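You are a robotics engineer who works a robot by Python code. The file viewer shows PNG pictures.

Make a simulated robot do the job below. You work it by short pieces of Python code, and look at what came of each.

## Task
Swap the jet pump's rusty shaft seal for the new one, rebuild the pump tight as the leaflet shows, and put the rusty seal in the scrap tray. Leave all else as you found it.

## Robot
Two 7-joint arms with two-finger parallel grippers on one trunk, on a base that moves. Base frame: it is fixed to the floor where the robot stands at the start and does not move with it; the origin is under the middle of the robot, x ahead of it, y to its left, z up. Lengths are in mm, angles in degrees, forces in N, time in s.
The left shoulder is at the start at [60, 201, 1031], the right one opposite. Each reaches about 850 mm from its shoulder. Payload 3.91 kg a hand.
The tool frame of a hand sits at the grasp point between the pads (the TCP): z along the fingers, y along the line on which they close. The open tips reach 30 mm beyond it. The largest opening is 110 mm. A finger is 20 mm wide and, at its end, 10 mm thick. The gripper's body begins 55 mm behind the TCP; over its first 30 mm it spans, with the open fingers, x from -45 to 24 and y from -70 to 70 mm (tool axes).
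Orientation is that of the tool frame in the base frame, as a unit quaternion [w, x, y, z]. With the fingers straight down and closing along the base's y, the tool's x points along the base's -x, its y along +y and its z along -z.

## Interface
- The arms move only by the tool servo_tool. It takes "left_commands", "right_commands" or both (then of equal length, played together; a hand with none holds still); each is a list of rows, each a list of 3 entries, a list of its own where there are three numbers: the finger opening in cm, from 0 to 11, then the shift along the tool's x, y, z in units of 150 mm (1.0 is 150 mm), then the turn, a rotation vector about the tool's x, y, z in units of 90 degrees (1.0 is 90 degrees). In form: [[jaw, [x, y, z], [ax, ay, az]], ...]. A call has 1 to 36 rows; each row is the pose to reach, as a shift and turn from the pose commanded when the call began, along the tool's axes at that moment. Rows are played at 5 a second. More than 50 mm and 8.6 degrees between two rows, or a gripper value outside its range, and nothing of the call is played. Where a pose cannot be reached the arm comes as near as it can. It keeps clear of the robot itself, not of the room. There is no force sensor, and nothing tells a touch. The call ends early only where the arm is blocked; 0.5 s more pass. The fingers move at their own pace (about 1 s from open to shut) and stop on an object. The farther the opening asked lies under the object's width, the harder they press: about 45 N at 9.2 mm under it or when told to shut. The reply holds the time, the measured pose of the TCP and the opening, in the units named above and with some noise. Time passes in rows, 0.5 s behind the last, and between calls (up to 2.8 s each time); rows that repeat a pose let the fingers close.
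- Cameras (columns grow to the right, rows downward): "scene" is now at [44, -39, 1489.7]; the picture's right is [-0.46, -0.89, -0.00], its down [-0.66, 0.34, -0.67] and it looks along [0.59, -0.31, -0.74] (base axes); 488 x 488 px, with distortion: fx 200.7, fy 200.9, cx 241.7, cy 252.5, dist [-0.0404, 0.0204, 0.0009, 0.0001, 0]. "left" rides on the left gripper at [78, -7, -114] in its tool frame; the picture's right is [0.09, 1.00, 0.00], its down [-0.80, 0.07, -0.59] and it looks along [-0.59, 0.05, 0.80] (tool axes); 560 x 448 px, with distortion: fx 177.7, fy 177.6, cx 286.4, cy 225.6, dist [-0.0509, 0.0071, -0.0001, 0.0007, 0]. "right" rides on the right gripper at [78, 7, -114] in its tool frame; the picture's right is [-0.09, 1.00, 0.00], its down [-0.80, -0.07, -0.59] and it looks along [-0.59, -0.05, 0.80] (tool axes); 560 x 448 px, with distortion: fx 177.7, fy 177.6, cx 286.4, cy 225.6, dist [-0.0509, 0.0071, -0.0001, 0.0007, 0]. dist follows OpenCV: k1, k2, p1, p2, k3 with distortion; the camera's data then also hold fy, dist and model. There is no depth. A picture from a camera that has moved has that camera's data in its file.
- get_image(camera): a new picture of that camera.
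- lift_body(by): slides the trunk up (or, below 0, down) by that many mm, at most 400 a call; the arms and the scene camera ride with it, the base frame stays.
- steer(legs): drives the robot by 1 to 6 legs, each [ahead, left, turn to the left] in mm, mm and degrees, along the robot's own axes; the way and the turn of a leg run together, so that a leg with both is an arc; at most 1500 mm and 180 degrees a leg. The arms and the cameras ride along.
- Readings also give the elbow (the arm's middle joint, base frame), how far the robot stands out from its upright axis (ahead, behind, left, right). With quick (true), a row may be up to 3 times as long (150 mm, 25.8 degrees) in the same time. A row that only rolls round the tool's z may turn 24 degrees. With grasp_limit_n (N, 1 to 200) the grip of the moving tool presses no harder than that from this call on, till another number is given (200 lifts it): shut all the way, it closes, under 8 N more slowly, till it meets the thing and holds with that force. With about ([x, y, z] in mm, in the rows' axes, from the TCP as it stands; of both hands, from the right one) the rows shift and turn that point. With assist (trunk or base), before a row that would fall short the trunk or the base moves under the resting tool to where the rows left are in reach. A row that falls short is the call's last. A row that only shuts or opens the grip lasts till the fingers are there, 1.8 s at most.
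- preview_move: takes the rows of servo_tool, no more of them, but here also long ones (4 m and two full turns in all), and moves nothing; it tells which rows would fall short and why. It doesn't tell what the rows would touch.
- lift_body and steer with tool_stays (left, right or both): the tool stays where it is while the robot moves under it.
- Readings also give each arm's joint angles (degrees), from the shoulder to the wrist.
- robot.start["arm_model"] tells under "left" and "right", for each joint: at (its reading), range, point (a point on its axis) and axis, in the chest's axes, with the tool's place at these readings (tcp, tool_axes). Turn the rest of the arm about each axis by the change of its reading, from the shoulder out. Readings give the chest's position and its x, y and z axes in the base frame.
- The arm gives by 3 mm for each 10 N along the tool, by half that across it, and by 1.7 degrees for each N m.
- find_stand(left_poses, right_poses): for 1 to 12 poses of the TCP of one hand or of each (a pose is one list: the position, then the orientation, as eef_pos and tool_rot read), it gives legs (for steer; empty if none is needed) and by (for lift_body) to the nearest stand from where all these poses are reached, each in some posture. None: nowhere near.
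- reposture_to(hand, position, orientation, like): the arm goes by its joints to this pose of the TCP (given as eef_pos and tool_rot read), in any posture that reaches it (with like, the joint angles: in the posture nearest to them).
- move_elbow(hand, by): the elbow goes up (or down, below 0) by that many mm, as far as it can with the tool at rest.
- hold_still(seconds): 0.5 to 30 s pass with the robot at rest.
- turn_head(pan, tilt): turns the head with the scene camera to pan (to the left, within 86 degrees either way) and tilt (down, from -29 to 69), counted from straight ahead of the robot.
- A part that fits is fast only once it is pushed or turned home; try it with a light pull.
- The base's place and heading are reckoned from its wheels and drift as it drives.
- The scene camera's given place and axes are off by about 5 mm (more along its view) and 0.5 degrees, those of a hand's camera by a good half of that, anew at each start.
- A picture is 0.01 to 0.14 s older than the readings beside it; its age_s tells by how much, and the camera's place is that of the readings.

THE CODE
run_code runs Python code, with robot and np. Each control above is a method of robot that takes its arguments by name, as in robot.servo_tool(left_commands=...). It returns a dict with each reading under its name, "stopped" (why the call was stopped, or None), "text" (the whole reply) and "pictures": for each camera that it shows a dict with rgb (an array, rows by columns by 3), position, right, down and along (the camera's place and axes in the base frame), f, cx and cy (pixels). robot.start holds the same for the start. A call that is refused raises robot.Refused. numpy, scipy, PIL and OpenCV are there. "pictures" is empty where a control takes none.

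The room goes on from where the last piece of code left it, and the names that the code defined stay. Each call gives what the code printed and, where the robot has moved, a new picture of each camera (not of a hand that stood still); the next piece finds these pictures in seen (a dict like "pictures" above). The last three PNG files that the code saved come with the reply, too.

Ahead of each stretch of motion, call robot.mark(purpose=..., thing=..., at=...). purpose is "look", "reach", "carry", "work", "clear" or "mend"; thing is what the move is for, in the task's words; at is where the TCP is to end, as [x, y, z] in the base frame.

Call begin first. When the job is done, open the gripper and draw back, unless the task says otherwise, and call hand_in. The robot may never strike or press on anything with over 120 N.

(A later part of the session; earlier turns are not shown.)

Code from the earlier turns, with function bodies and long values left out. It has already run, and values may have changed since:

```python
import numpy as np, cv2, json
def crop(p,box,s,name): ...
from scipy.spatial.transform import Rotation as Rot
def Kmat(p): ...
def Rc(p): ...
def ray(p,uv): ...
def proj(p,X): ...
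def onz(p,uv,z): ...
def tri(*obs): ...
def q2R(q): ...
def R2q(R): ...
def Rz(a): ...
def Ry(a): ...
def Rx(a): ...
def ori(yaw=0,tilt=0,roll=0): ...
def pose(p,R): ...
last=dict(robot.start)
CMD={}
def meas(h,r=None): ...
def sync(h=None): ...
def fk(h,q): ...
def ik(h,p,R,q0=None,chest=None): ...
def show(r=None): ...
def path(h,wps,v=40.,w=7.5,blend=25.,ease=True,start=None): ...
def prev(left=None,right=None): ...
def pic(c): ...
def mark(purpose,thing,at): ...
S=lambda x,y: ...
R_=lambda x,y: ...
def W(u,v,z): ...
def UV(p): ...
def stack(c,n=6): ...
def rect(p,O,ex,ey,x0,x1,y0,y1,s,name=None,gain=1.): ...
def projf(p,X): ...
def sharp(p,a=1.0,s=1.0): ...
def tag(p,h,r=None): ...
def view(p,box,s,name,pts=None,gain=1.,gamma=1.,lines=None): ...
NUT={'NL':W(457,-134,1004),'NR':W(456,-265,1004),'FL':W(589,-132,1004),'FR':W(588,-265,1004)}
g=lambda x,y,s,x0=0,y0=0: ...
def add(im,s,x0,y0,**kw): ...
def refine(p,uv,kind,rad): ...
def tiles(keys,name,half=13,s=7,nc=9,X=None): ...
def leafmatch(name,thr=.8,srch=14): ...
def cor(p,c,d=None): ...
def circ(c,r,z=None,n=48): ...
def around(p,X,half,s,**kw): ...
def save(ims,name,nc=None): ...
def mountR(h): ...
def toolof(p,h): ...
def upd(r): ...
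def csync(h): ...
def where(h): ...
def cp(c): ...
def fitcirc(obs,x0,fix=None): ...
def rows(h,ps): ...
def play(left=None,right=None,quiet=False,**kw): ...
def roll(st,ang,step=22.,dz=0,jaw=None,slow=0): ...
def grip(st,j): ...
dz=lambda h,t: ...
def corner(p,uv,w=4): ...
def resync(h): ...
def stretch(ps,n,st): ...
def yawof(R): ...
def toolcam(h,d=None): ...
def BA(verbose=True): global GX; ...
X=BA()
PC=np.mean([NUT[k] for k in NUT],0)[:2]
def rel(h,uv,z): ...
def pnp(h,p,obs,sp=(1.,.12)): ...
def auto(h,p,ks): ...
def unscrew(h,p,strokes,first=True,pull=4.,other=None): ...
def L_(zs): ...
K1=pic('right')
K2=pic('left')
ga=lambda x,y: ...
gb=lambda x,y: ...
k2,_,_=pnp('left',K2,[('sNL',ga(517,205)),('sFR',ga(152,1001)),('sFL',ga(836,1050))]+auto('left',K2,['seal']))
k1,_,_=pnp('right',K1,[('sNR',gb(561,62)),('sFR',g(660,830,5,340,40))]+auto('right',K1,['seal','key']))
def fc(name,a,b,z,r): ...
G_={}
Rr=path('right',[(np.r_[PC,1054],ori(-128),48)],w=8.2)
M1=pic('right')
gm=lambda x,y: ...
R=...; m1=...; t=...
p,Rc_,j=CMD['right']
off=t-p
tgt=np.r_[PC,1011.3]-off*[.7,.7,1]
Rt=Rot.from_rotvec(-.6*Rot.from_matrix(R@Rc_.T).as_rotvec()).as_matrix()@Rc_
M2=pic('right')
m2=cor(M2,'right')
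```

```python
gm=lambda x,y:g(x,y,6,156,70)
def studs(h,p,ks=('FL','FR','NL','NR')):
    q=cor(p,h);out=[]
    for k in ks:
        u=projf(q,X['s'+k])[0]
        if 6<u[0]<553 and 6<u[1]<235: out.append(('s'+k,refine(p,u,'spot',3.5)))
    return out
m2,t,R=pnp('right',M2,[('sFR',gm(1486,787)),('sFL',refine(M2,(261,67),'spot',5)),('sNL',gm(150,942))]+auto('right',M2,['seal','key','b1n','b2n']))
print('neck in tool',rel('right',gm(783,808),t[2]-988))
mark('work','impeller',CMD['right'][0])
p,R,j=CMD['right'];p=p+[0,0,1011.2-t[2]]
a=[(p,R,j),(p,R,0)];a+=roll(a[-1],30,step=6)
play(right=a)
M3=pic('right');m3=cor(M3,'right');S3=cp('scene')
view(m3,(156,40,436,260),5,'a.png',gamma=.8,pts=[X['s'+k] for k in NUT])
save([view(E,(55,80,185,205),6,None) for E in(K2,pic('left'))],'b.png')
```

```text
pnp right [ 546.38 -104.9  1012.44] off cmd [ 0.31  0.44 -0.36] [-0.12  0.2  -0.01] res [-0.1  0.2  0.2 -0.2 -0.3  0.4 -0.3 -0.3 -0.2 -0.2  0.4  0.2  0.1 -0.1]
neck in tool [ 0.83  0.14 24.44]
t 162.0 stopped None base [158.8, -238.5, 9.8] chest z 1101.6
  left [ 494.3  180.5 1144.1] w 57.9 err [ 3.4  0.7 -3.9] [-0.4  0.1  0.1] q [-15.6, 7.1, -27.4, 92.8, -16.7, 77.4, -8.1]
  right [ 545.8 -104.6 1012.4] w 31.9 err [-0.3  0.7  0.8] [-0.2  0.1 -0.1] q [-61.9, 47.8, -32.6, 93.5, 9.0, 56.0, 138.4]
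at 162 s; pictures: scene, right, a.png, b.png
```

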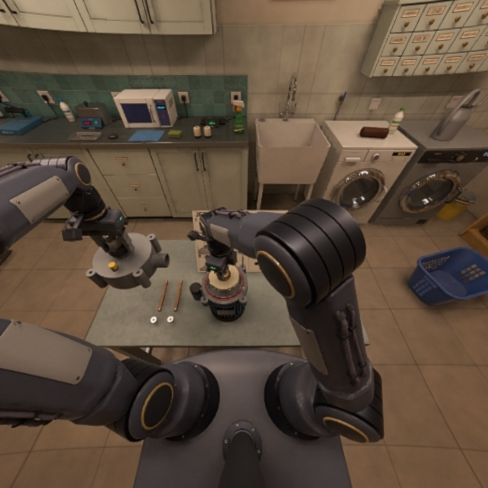

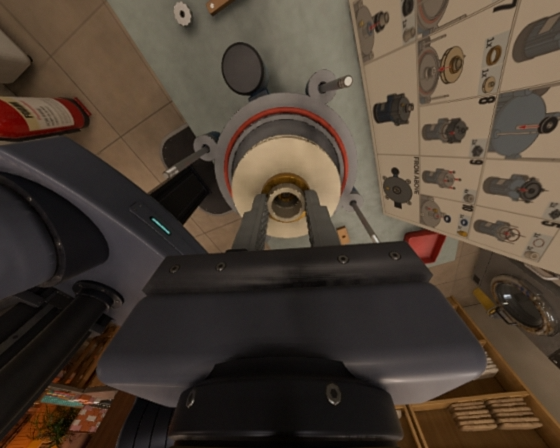

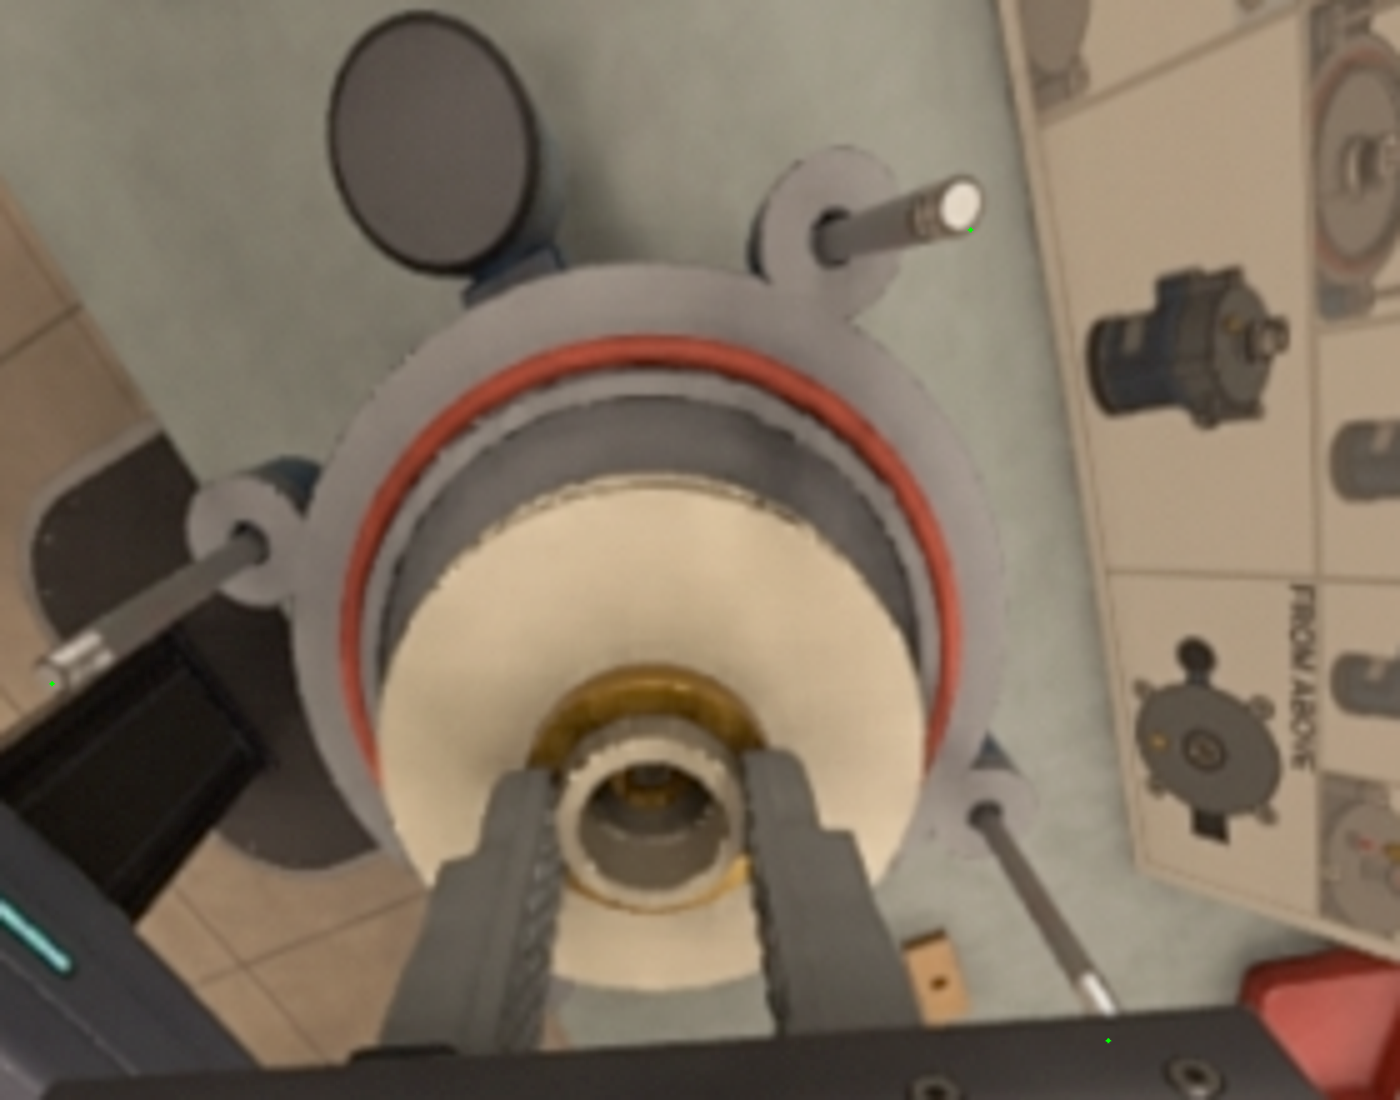

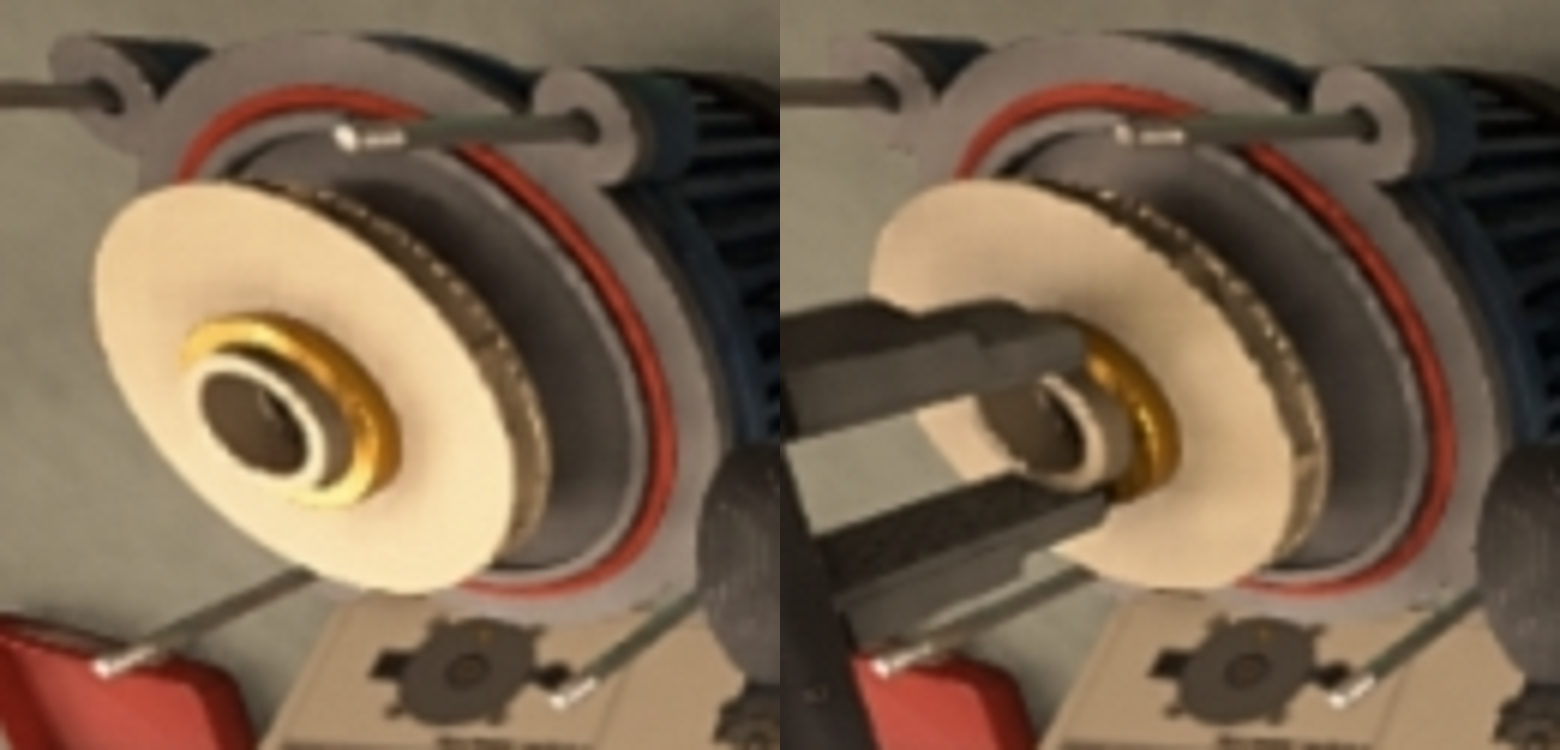

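```python
def impz(p,ref=K2):
    # height of the disc's top edge against the reference, by its far edge in the resting left camera
    out=[]
    for q in(ref,p):
        k=cor(ref,'left');G=q['rgb'].astype(np.float32).mean(2)
        # register on the static lug
        a=ref['rgb'][88:116,140:175].mean(2).astype(np.float32);b=q['rgb'][88:116,140:175].mean(2).astype(np.float32)
        Wm=np.eye(2,3,dtype=np.float32);cv2.findTransformECC(a,b,Wm,cv2.MOTION_TRANSLATION,(3,50,1e-5),None,1)
        zs=np.arange(964,984,.1);pr=[]
        for z in zs:
            an=np.radians(np.linspace(60,110,15));P=np.c_[PC[0]+52*np.cos(an),PC[1]+52*np.sin(an),np.full(15,z)]
            u=(projf(k2,P)+Wm[:,2]).astype(np.float32);pr.append(cv2.remap(G,u[None,:,0],u[None,:,1],cv2.INTER_CUBIC).mean())
        d=cv2.GaussianBlur(np.gradient(pr).reshape(-1,1),(0,0),4).ravel();out.append(zs[d.argmax()])
    return round(out[1]-out[0],2)
print('rise',impz(pic('left')))
p,R,j=CMD['right'];a=[(p+[0,0,3.5],R,0)];a+=roll(a[-1],355,step=23)
play(right=a);where('right');itot=385
M4=pic('left');print('rise',impz(M4))
save([view(E,(55,80,185,205),6,None) for E in(K2,M4)],'b.png')
```

```text
rise 0.1
t 165.7 stopped None base [158.8, -238.5, 9.8] chest z 1101.6
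  left [ 494.1  180.5 1144.2] w 57.9 err [ 3.2  0.7 -3.8] [-0.4  0.1  0.1] q [-15.6, 7.0, -27.4, 92.8, -16.7, 77.4, -8.1]
  right [ 546.4 -104.5 1012.5] w 31.9 err [ 0.3  0.8 -2.6] [ 0.  -0.   0.3] q [-9.2, 53.0, 46.7, 93.6, -52.0, 73.2, -171.8]
at right [ 546.26 -103.67 1012.69] off cmd [ 0.19  1.67 -2.37] [-0.12  0.15  0.32]
rise 0.9
at 166 s; pictures: scene, right, b.png
```

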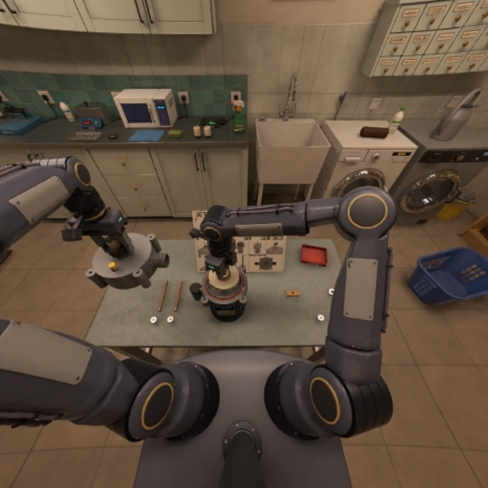

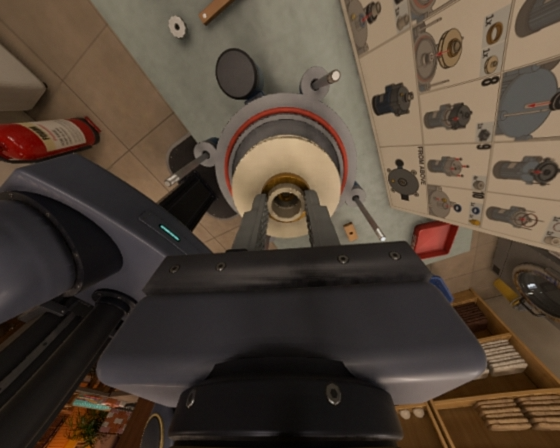

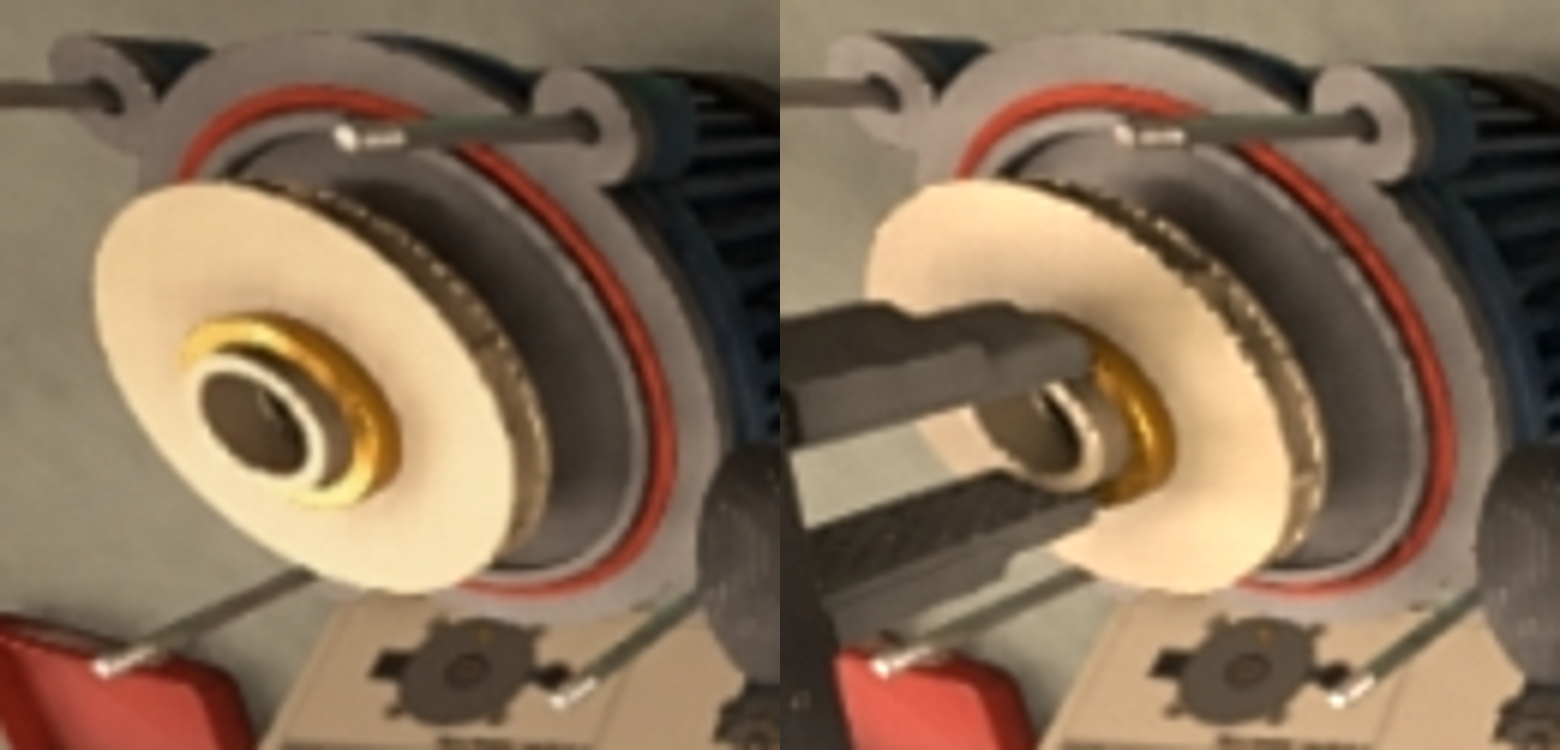

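```python
IMP0=CMD['right'][0]-[0,0,3.5];rise=1.1
for s in range(2):
    R=CMD['right'][1];p=IMP0+[0,0,rise-.4]
    a=[(p,R,0),(p,R,44)];a+=roll(a[-1],-385,step=23.8);play(right=a,quiet=True)
    R=CMD['right'][1];a=[(p,R,0),(p+[0,0,4.5],R,0)];a+=roll(a[-1],385,step=23.5);r=play(right=a,quiet=True);itot+=385
    M5=pic('left');z=impz(M5);rise+=1.1
    print(itot,'rise',z,r['right_eef_pos'],CMD['right'][0],r['right_gripper_width'],r['stopped'])
    if z>rise+1.3 or r['stopped']: break
show();save([view(E,(55,80,185,205),6,None) for E in(K2,M5)],'b.png')
```

```text
770 rise 1.0 [546.7, -104.9, 1014.5] [ 546.07 -105.34 1016.76] 32.4 None
1155 rise 1.9 [546.3, -105.3, 1013.9] [ 546.07 -105.34 1017.86] 32.8 None
t 184.3 stopped None base [158.8, -238.6, 9.8] chest z 1101.7
  left [ 494.   180.4 1144.3] w 57.9 err [ 3.1  0.6 -3.7] [-0.4  0.1  0.1] q [-15.5, 7.0, -27.4, 92.9, -16.7, 77.4, -8.1]
  right [ 546.3 -105.3 1013.9] w 32.8 err [ 0.2  0.  -4. ] [-0.1  0.3  0.3] q [-10.0, 52.3, 45.4, 93.4, -50.9, 72.7, -172.5]
at 184 s; pictures: scene, b.png
```

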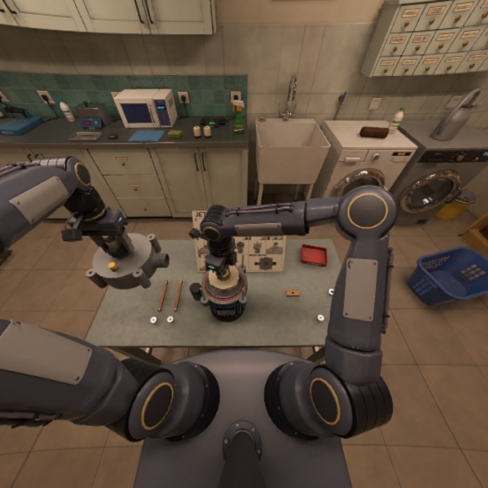

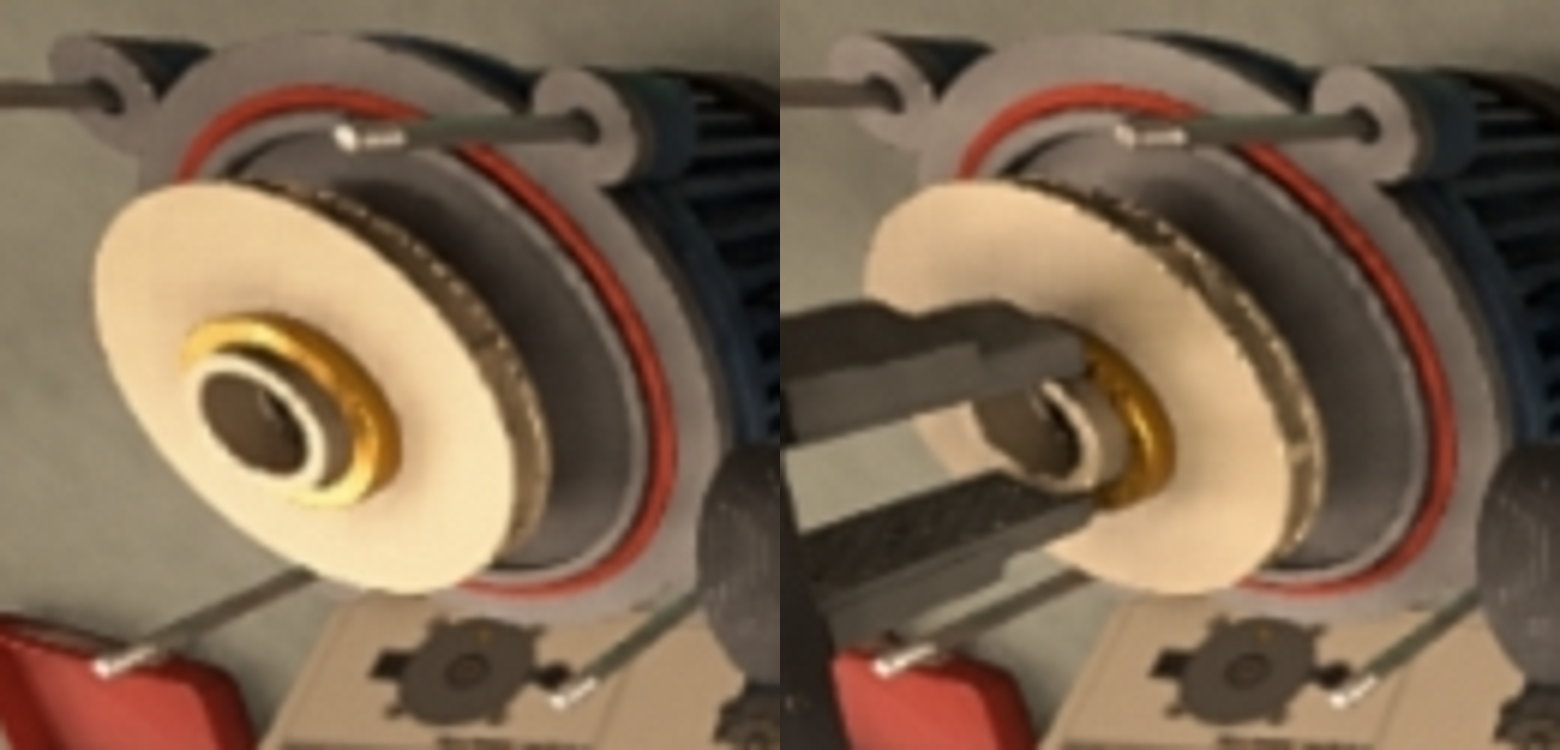

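```python
def regist(ref,q,masks):
    a=ref['rgb'].astype(np.float32);b=q['rgb'].astype(np.float32)
    f=lambda im:cv2.GaussianBlur(np.log(im.mean(2)+20),(0,0),.7)-cv2.GaussianBlur(np.log(im.mean(2)+20),(0,0),2.5)
    a,b=f(a),f(b);o=[]
    for x0,y0,x1,y1 in masks:
        Wm=np.array([[1,0,x0],[0,1,y0]],np.float32);cc,Wm=cv2.findTransformECC(a[y0:y1,x0:x1],b,Wm,cv2.MOTION_TRANSLATION,(3,80,1e-6),None,1);o.append(Wm[:,2]-[x0,y0])
    return np.array(o)
def edgez(q,sh,angs,r=52,z0=970,k=None,pol=1):
    k=k or k2;G=q['rgb'].astype(np.float32).mean(2);out=[]
    for a0 in angs:
        an=np.radians(np.linspace(a0-8,a0+8,9));rs=np.arange(r-7,r+7,.1)
        P=np.stack([PC[0]+rs[:,None]*np.cos(an),PC[1]+rs[:,None]*np.sin(an),np.full((len(rs),9),z0)],-1)
        u=(projf(k,P.reshape(-1,3))+sh).reshape(len(rs),9,2).astype(np.float32)
        pr=cv2.remap(G,u[...,0],u[...,1],cv2.INTER_CUBIC).mean(1);d=-cv2.GaussianBlur(np.gradient(pr).reshape(-1,1),(0,0),6).ravel()
        w=np.clip(d-.6*d.max(),0,None);out.append((w*rs).sum()/w.sum())
    return np.array(out)
angs=[20,40,60,80,100,120,140,160,180,200,330,350]
e0=edgez(K2,0,angs);print(e0.round(1))
cam=k2['position']
def imprise(q):
    sh=regist(K2,q,[(140,88,172,116),(146,130,172,160),(60,84,92,104)]);e=edgez(q,sh.mean(0),angs)-e0
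    J=np.array([np.dot(np.r_[PC+52*np.array([np.cos(a),np.sin(a)])]-cam[:2],[np.cos(a),np.sin(a)])/(cam[2]-970) for a in np.radians(angs)])
    ok=np.abs(e-J*np.median(e[np.abs(J)>.5]/J[np.abs(J)>.5]))<.8
    z=(J[ok]@e[ok])/(J[ok]@J[ok]);print('shift',sh.round(2).tolist(),'e',e.round(1),'J',J.round(1),'rise',round(z,2));return z
imprise(M4);imprise(M5)
M6=pic('right')
save([view(E,(246,160,326,240),9,None,gamma=.6) for E in(M2,M6)],'a.png')
```

```text
[52.2 52.1 52.3 52.2 52.5 52.1 52.2 52.1 51.9 51.5 52.  51.8]
shift [[-0.17, -0.33], [-0.27, -0.39], [-0.35, -0.46]] e [ 0.8 -0.2 -0.4 -0.4 -0.9 -0.7 -1.1 -0.6 -0.3  0.4  2.6  1.3] J [ 0.3 -0.1 -0.4 -0.6 -0.8 -0.8 -0.8 -0.6 -0.3  0.1  1.   0.8] rise 1.19
shift [[-0.02, -0.24], [-0.24, -0.47], [-0.18, -0.32]] e [ 0.7 -0.2 -0.6 -0.6 -1.5 -1.3 -1.5 -1.2 -0.6  0.2  2.9  2. ] J [ 0.3 -0.1 -0.4 -0.6 -0.8 -0.8 -0.8 -0.6 -0.3  0.1  1.   0.8] rise 1.86
at 184 s; pictures: a.png
```

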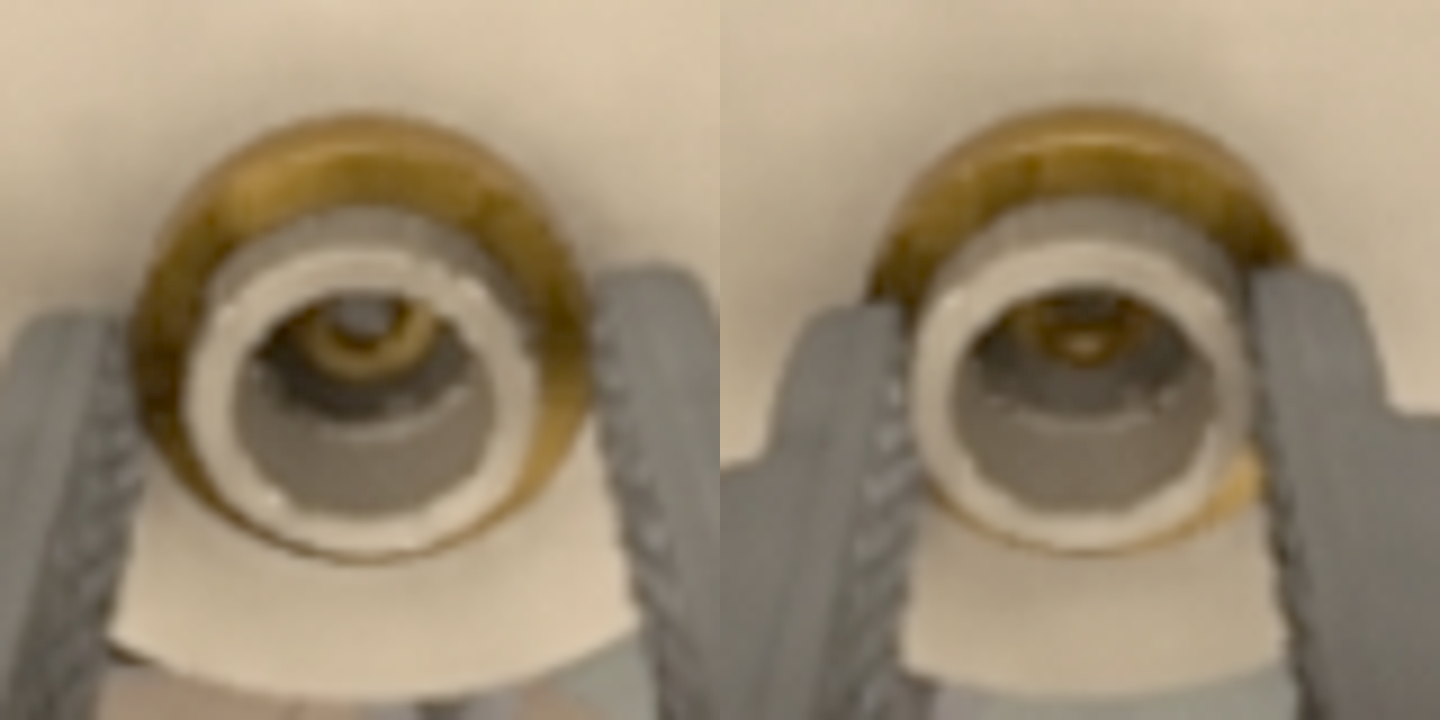

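```python
R=CMD['right'][1];p=IMP0+[0,0,2.3]
a=[(p,R,0),(p,R,44)];a+=roll(a[-1],-385,step=23.8);play(right=a)
M7=pic('left');imprise(M7);M8=pic('right')
save([view(E,(246,160,326,240),9,None,gamma=.6) for E in(M2,M8)],'a.png')
save([view(E,(60,100,160,190),8,None) for E in(K2,M4,M5,M7)],'b.png',2)
```

```text
t 188.9 stopped None base [158.8, -238.6, 9.8] chest z 1099.4
  left [ 493.9  180.6 1144.3] w 57.9 err [ 3.   0.8 -3.7] [-0.4  0.1  0.1] q [-15.6, 7.1, -27.4, 92.7, -16.7, 77.5, -8.1]
  right [ 545.7 -104.3 1012.3] w 44.0 err [-0.4  1.  -1.6] [-0.2  0.2 -0.4] q [-67.9, 51.2, -42.6, 93.3, 18.3, 58.0, 161.3]
shift [[-0.17, -0.16], [-0.34, -0.29], [-0.27, -0.22]] e [ 0.4 -0.2 -0.5 -0.2 -0.9 -0.5 -0.8 -0.8 -0.3  0.   1.4  1.3] J [ 0.3 -0.1 -0.4 -0.6 -0.8 -0.8 -0.8 -0.6 -0.3  0.1  1.   0.8] rise 1.14
at 189 s; pictures: scene, right, a.png, b.png
```

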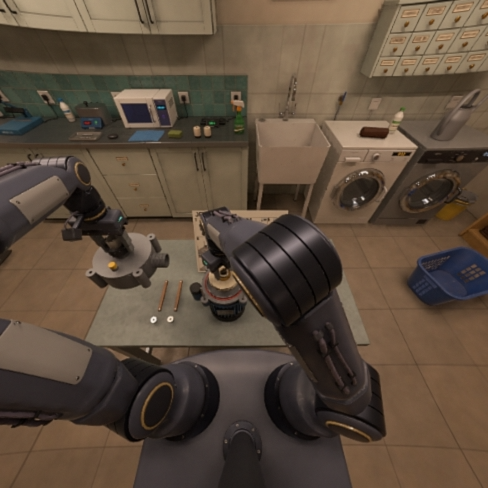

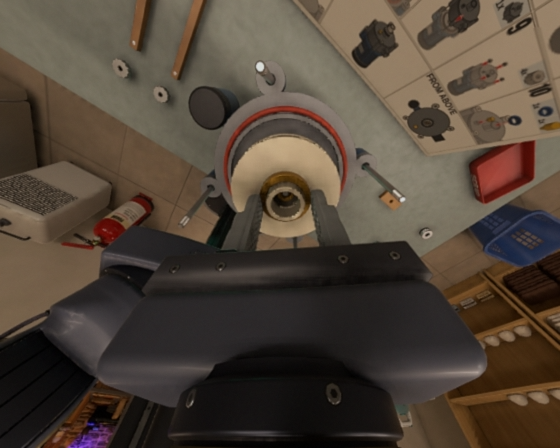

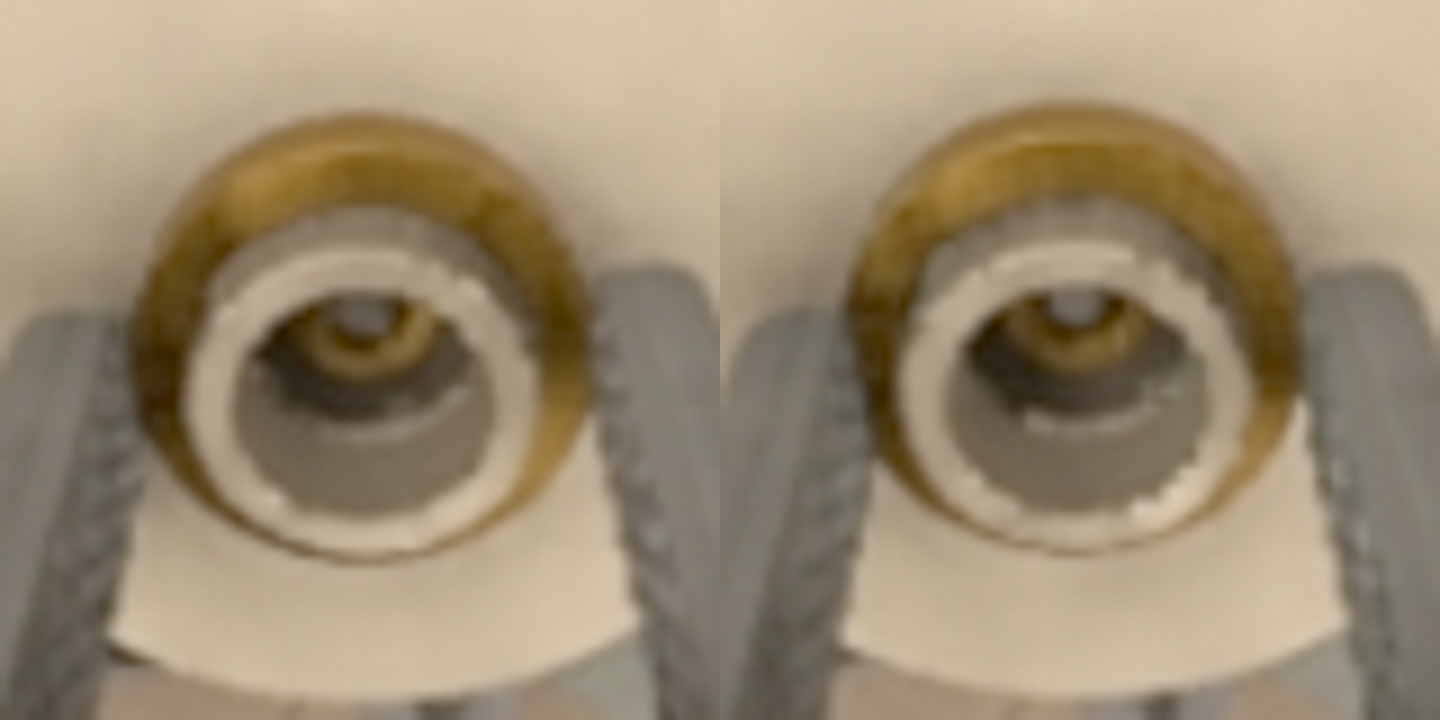

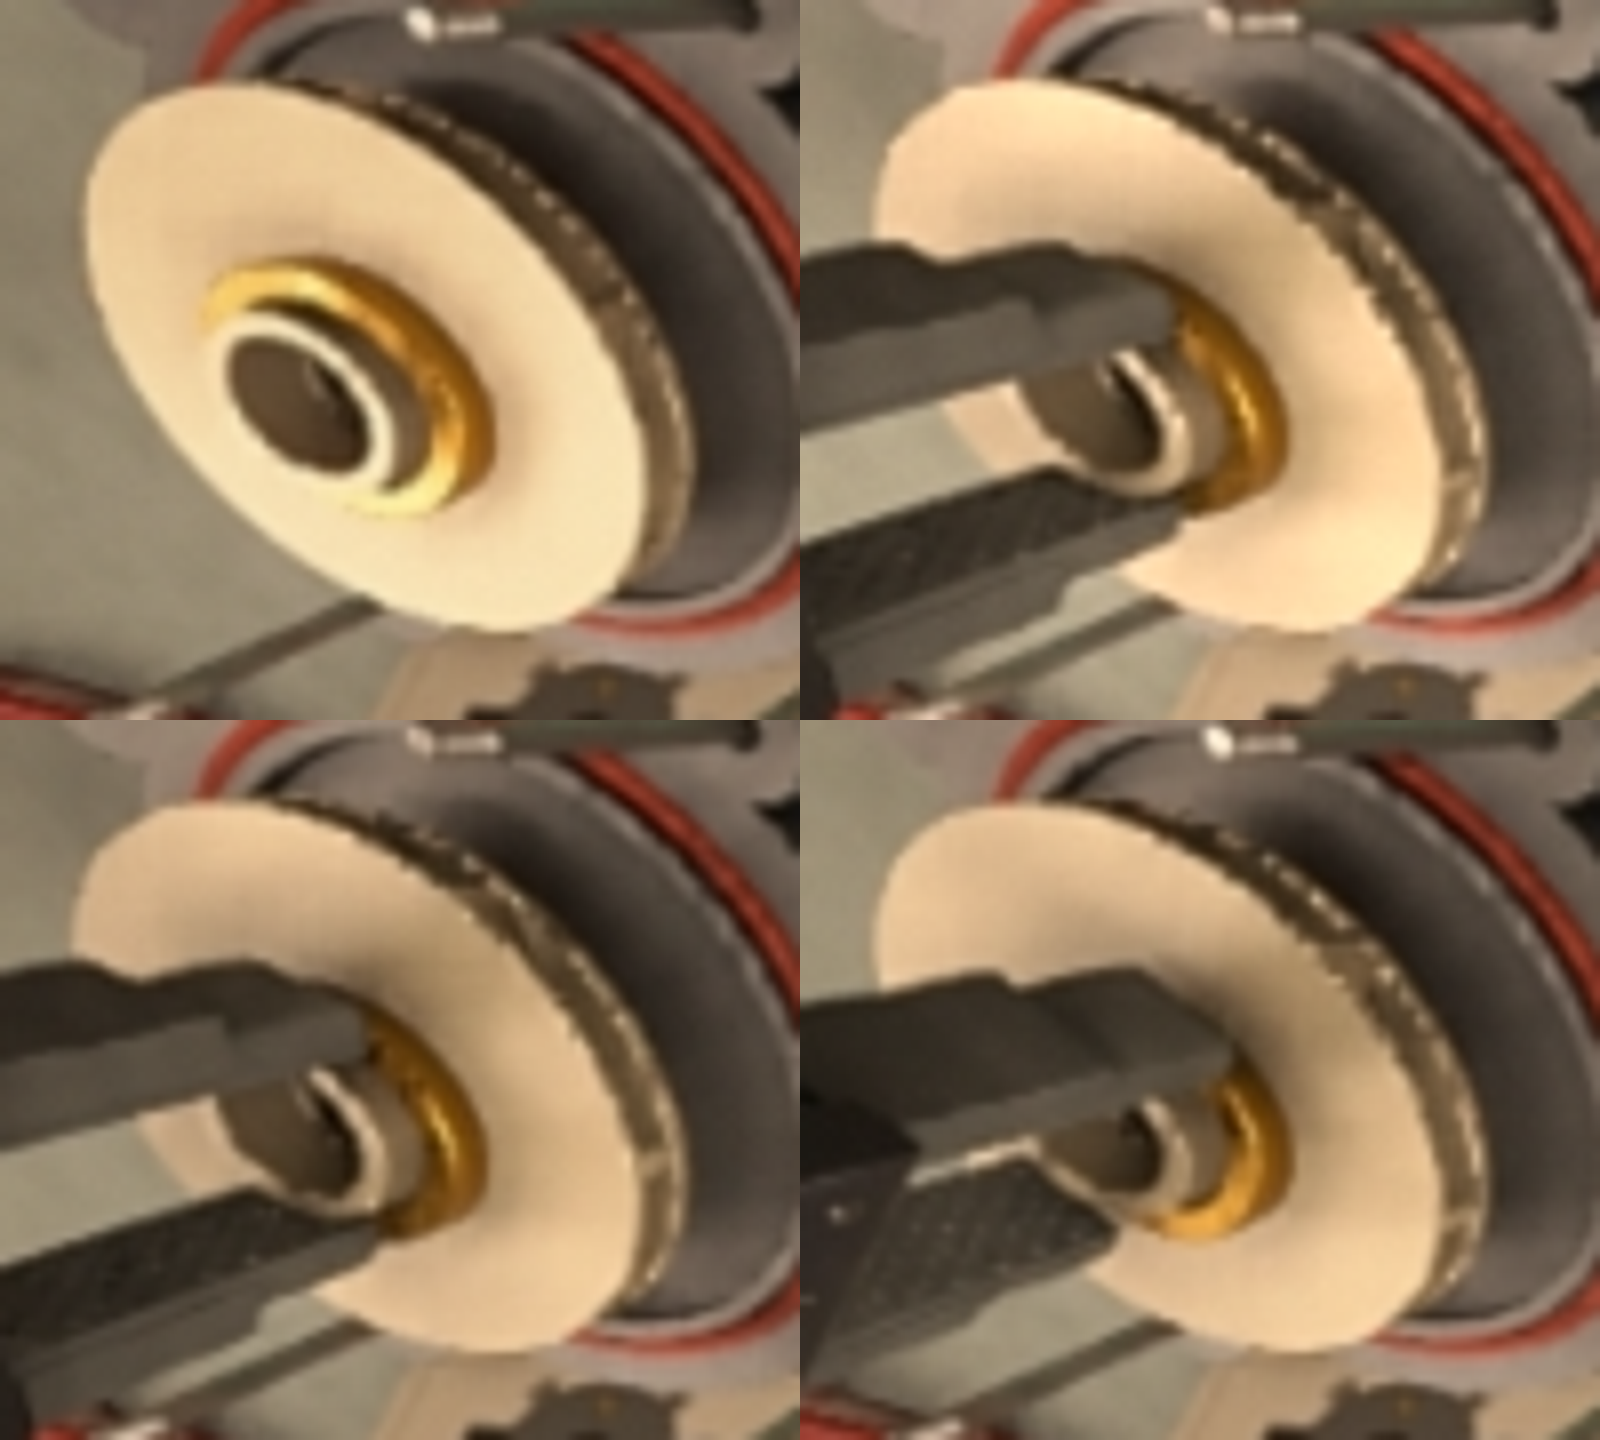

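```python
rise=1.14
mark('work','impeller',IMP0)
def impstroke(ang):
    global rise
    R=CMD['right'][1];p=IMP0+[0,0,rise+1.6]
    a=[(p,R,CMD['right'][2]),(p,R,0),(p+[0,0,4.5],R,0)];a+=roll(a[-1],ang,step=23.5);r=play(right=a,quiet=True)
    q=pic('left');z=imprise(q);print('->',r['right_eef_pos'],CMD['right'][0],r['right_gripper_width'],r['stopped']);rise+=1.25*ang/360;return z,q
def impback(ang):
    R=CMD['right'][1];p=IMP0+[0,0,rise+1.6]
    a=[(p,R,0),(p,R,58)];a+=roll(a[-1],-ang,step=23.8);play(right=a,quiet=True);return imprise(pic('left'))
z,N1=impstroke(385);print('expected',rise)
if z<rise+1.3:
    impback(385)
    z,N1=impstroke(385);print('expected',rise)
show();save([view(E,(55,80,185,205),6,None) for E in(K2,N1)],'b.png')
```

```text
shift [[-0.09, -0.29], [-0.29, -0.51], [-0.22, -0.37]] e [ 0.9 -0.3 -0.8 -1.1 -2.1 -1.8 -1.6 -1.8 -0.8  0.3  3.7  2.5] J [ 0.3 -0.1 -0.4 -0.6 -0.8 -0.8 -0.8 -0.6 -0.3  0.1  1.   0.8] rise 2.52
-> [545.5, -105.6, 1014.5] [ 546.07 -105.34 1018.8 ] 32.5 None
expected 2.4768055555555555
shift [[-0.08, -0.27], [-0.28, -0.5], [-0.18, -0.32]] e [ 0.8 -0.1 -0.7 -1.1 -1.9 -1.5 -1.6 -1.7 -0.7 -0.1  2.6  2.5] J [ 0.3 -0.1 -0.4 -0.6 -0.8 -0.8 -0.8 -0.6 -0.3  0.1  1.   0.8] rise 2.37
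shift [[-0.26, -0.5], [-0.43, -0.65], [-0.44, -0.56]] e [ 1.2 -0.4 -1.6 -2.1 -3.3 -3.2 -3.3 -2.5 -1.2  0.3  5.   4. ] J [ 0.3 -0.1 -0.4 -0.6 -0.8 -0.8 -0.8 -0.6 -0.3  0.1  1.   0.8] rise 4.38
-> [547.1, -102.1, 1015.4] [ 546.07 -105.34 1020.14] 32.2 None
expected 3.8136111111111113
t 203.8 stopped None base [158.7, -238.4, 9.8] chest z 1100.9
  left [ 493.1  180.9 1145.5] w 57.9 err [ 2.2  1.1 -2.5] [-0.4  0.1  0.1] q [-15.7, 6.8, -27.3, 92.9, -16.8, 77.6, -8.0]
  right [ 547.1 -102.1 1015.4] w 32.2 err [ 1.   3.2 -4.7] [ 0.4 -0.1 -0.2] q [-10.4, 51.8, 45.1, 93.4, -50.5, 72.3, -172.1]
at 204 s; pictures: scene, right, b.png
```

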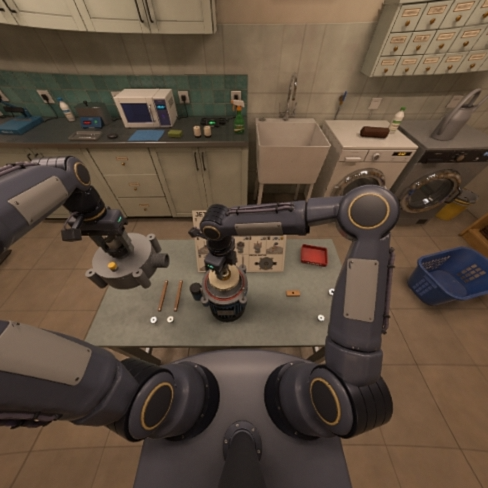

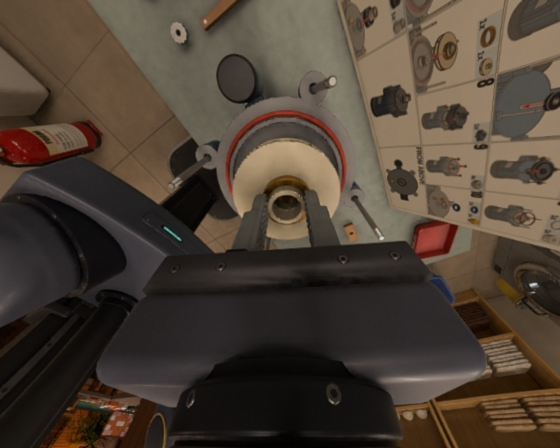

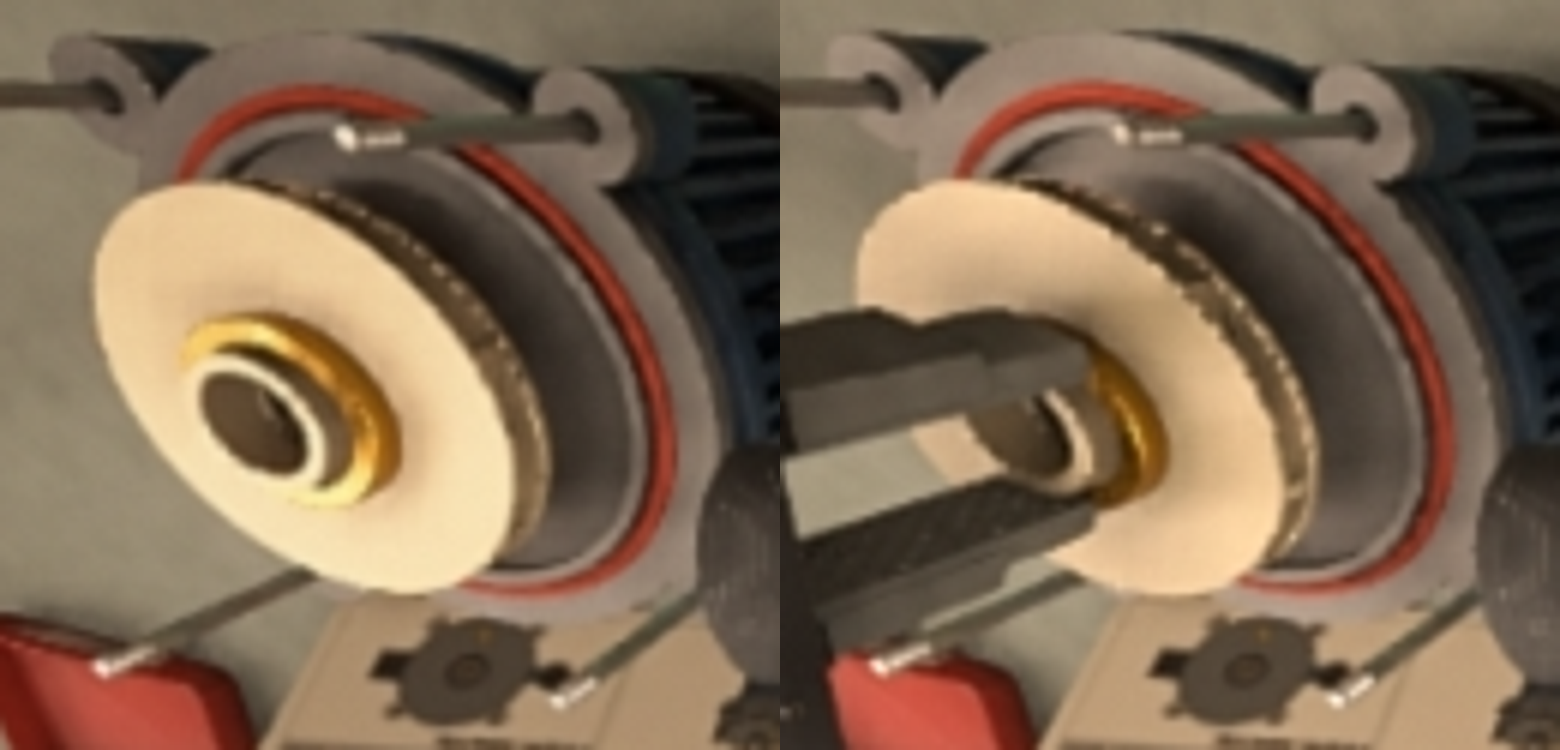

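```python
t,Rm=where('right');p,R,j=CMD['right']
d=((t+last['right_eef_pos'])/2-p)*[1,1,0]-[0,.6,0];print(d)
play(right=[(p+d,R,0)]*2);where('right');z=imprise(pic('left'))
N2=pic('right');save([view(E,(246,160,326,240),9,None,gamma=.6) for E in(M6,N2)],'a.png')
```

```text
at right [ 546.86 -100.87 1015.31] off cmd [ 0.79  4.47 -4.83] [ 0.32 -0.15 -0.23]
[ 0.91  3.25 -0.  ]
t 204.3 stopped None base [158.7, -238.7, 9.8] chest z 1099.5
  left [ 493.9  179.  1145.8] w 57.9 err [ 3.  -0.8 -2.2] [-0.4  0.1  0. ] q [-15.7, 6.9, -27.3, 92.9, -16.8, 77.5, -8.0]
  right [ 547.1 -102.  1015.3] w 32.2 err [ 0.1  0.1 -4.8] [ 0.1 -0.1 -0.2] q [-10.7, 52.1, 45.0, 92.9, -50.5, 72.6, -172.1]
at right [ 548.08 -100.38 1015.87] off cmd [ 1.1   1.7  -4.27] [ 0.1  -0.19 -0.28]
shift [[0.21, -0.34], [0.14, -0.46], [0.02, -0.33]] e [ 0.9 -0.4 -1.5 -2.6 -3.2 -2.9 -3.  -2.3 -1.2  0.1  4.6  3.9] J [ 0.3 -0.1 -0.4 -0.6 -0.8 -0.8 -0.8 -0.6 -0.3  0.1  1.   0.8] rise 4.17
at 204 s; pictures: scene, a.png
```

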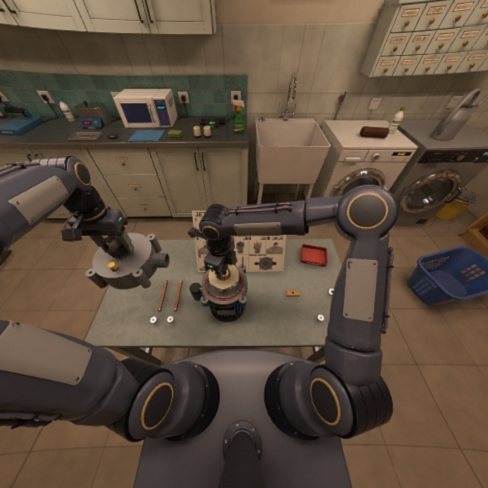

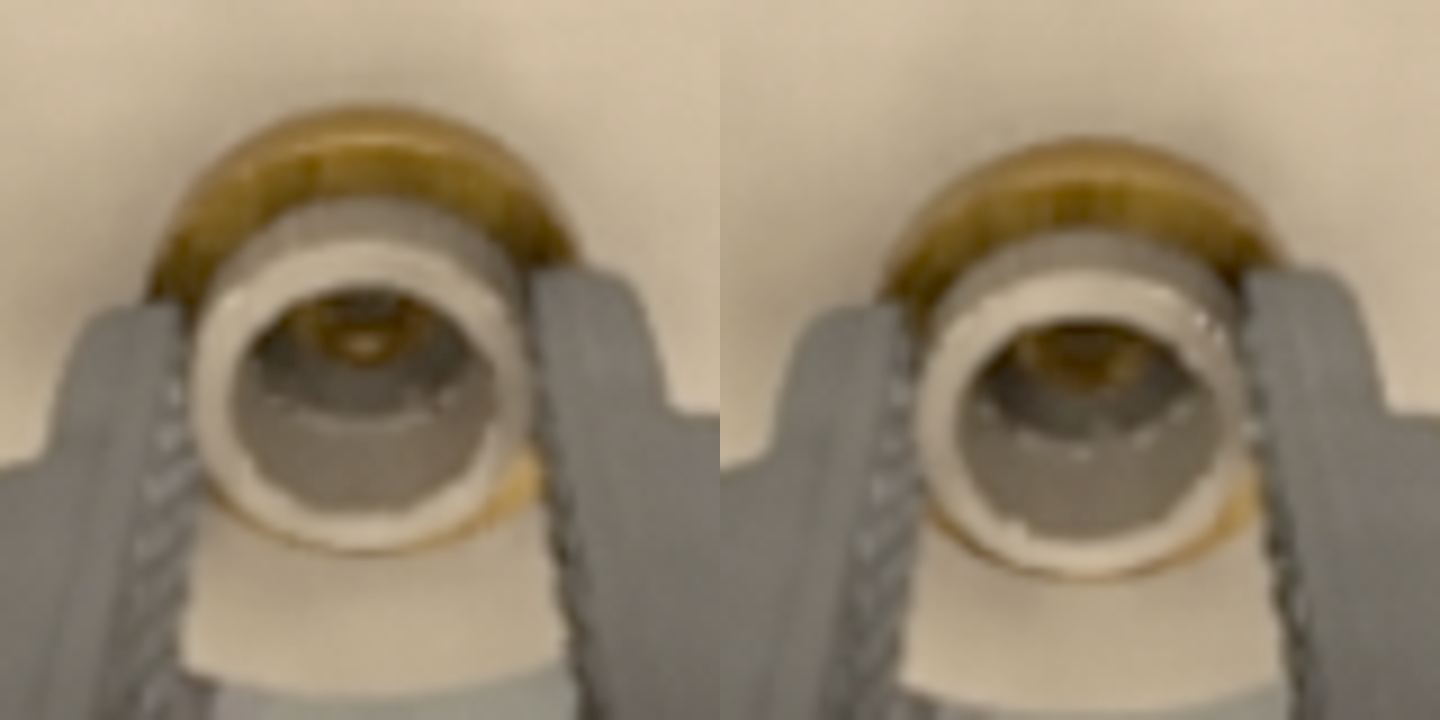

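```python
rise=4.1
R=CMD['right'][1];p=IMP0+[0,0,rise+1.8];pc=CMD['right'][0]
a=[(np.r_[pc[:2],p[2]-1],R,0),(np.r_[pc[:2],p[2]-1],R,58),(p,R,58)];a+=roll(a[-1],-385,step=23.8);play(right=a)
imprise(pic('left'));N3=pic('right')
m,t,R=pnp('right',N3,auto('right',N3,['seal','key','b1n','b2n']))
view(m,(156,40,436,260),5,'a.png',gamma=.8,pts=[X['s'+k] for k in NUT],lines=L_([(16.5,988+rise),(52,970+rise)]));
```

```text
t 209.5 stopped None base [158.8, -238.6, 9.8] chest z 1099.9
  left [ 494.   179.8 1145.6] w 57.9 err [ 3.1  0.  -2.4] [-0.2  0.1  0.1] q [-15.6, 7.1, -27.4, 92.8, -16.7, 77.4, -8.1]
  right [ 545.8 -104.4 1014.7] w 58.5 err [-0.3  0.9 -2.8] [-0.4 -0.1 -0.2] q [-68.3, 51.1, -42.5, 93.3, 17.9, 58.0, 161.6]
shift [[0.08, -0.44], [-0.01, -0.35], [-0.2, -0.44]] e [ 0.9 -0.2 -1.5 -2.3 -3.1 -2.4 -3.2 -2.3 -1.   0.   4.7  3.7] J [ 0.3 -0.1 -0.4 -0.6 -0.8 -0.8 -0.8 -0.6 -0.3  0.1  1.   0.8] rise 4.23
pnp right [ 545.82 -104.32 1014.73] off cmd [-0.25  1.01 -2.72] [-0.36  0.   -0.2 ] res [-0.2 -0.  -0.1  0.   0.4  0.  -0.2 -0.1]
at 210 s; pictures: scene, right, a.png
```

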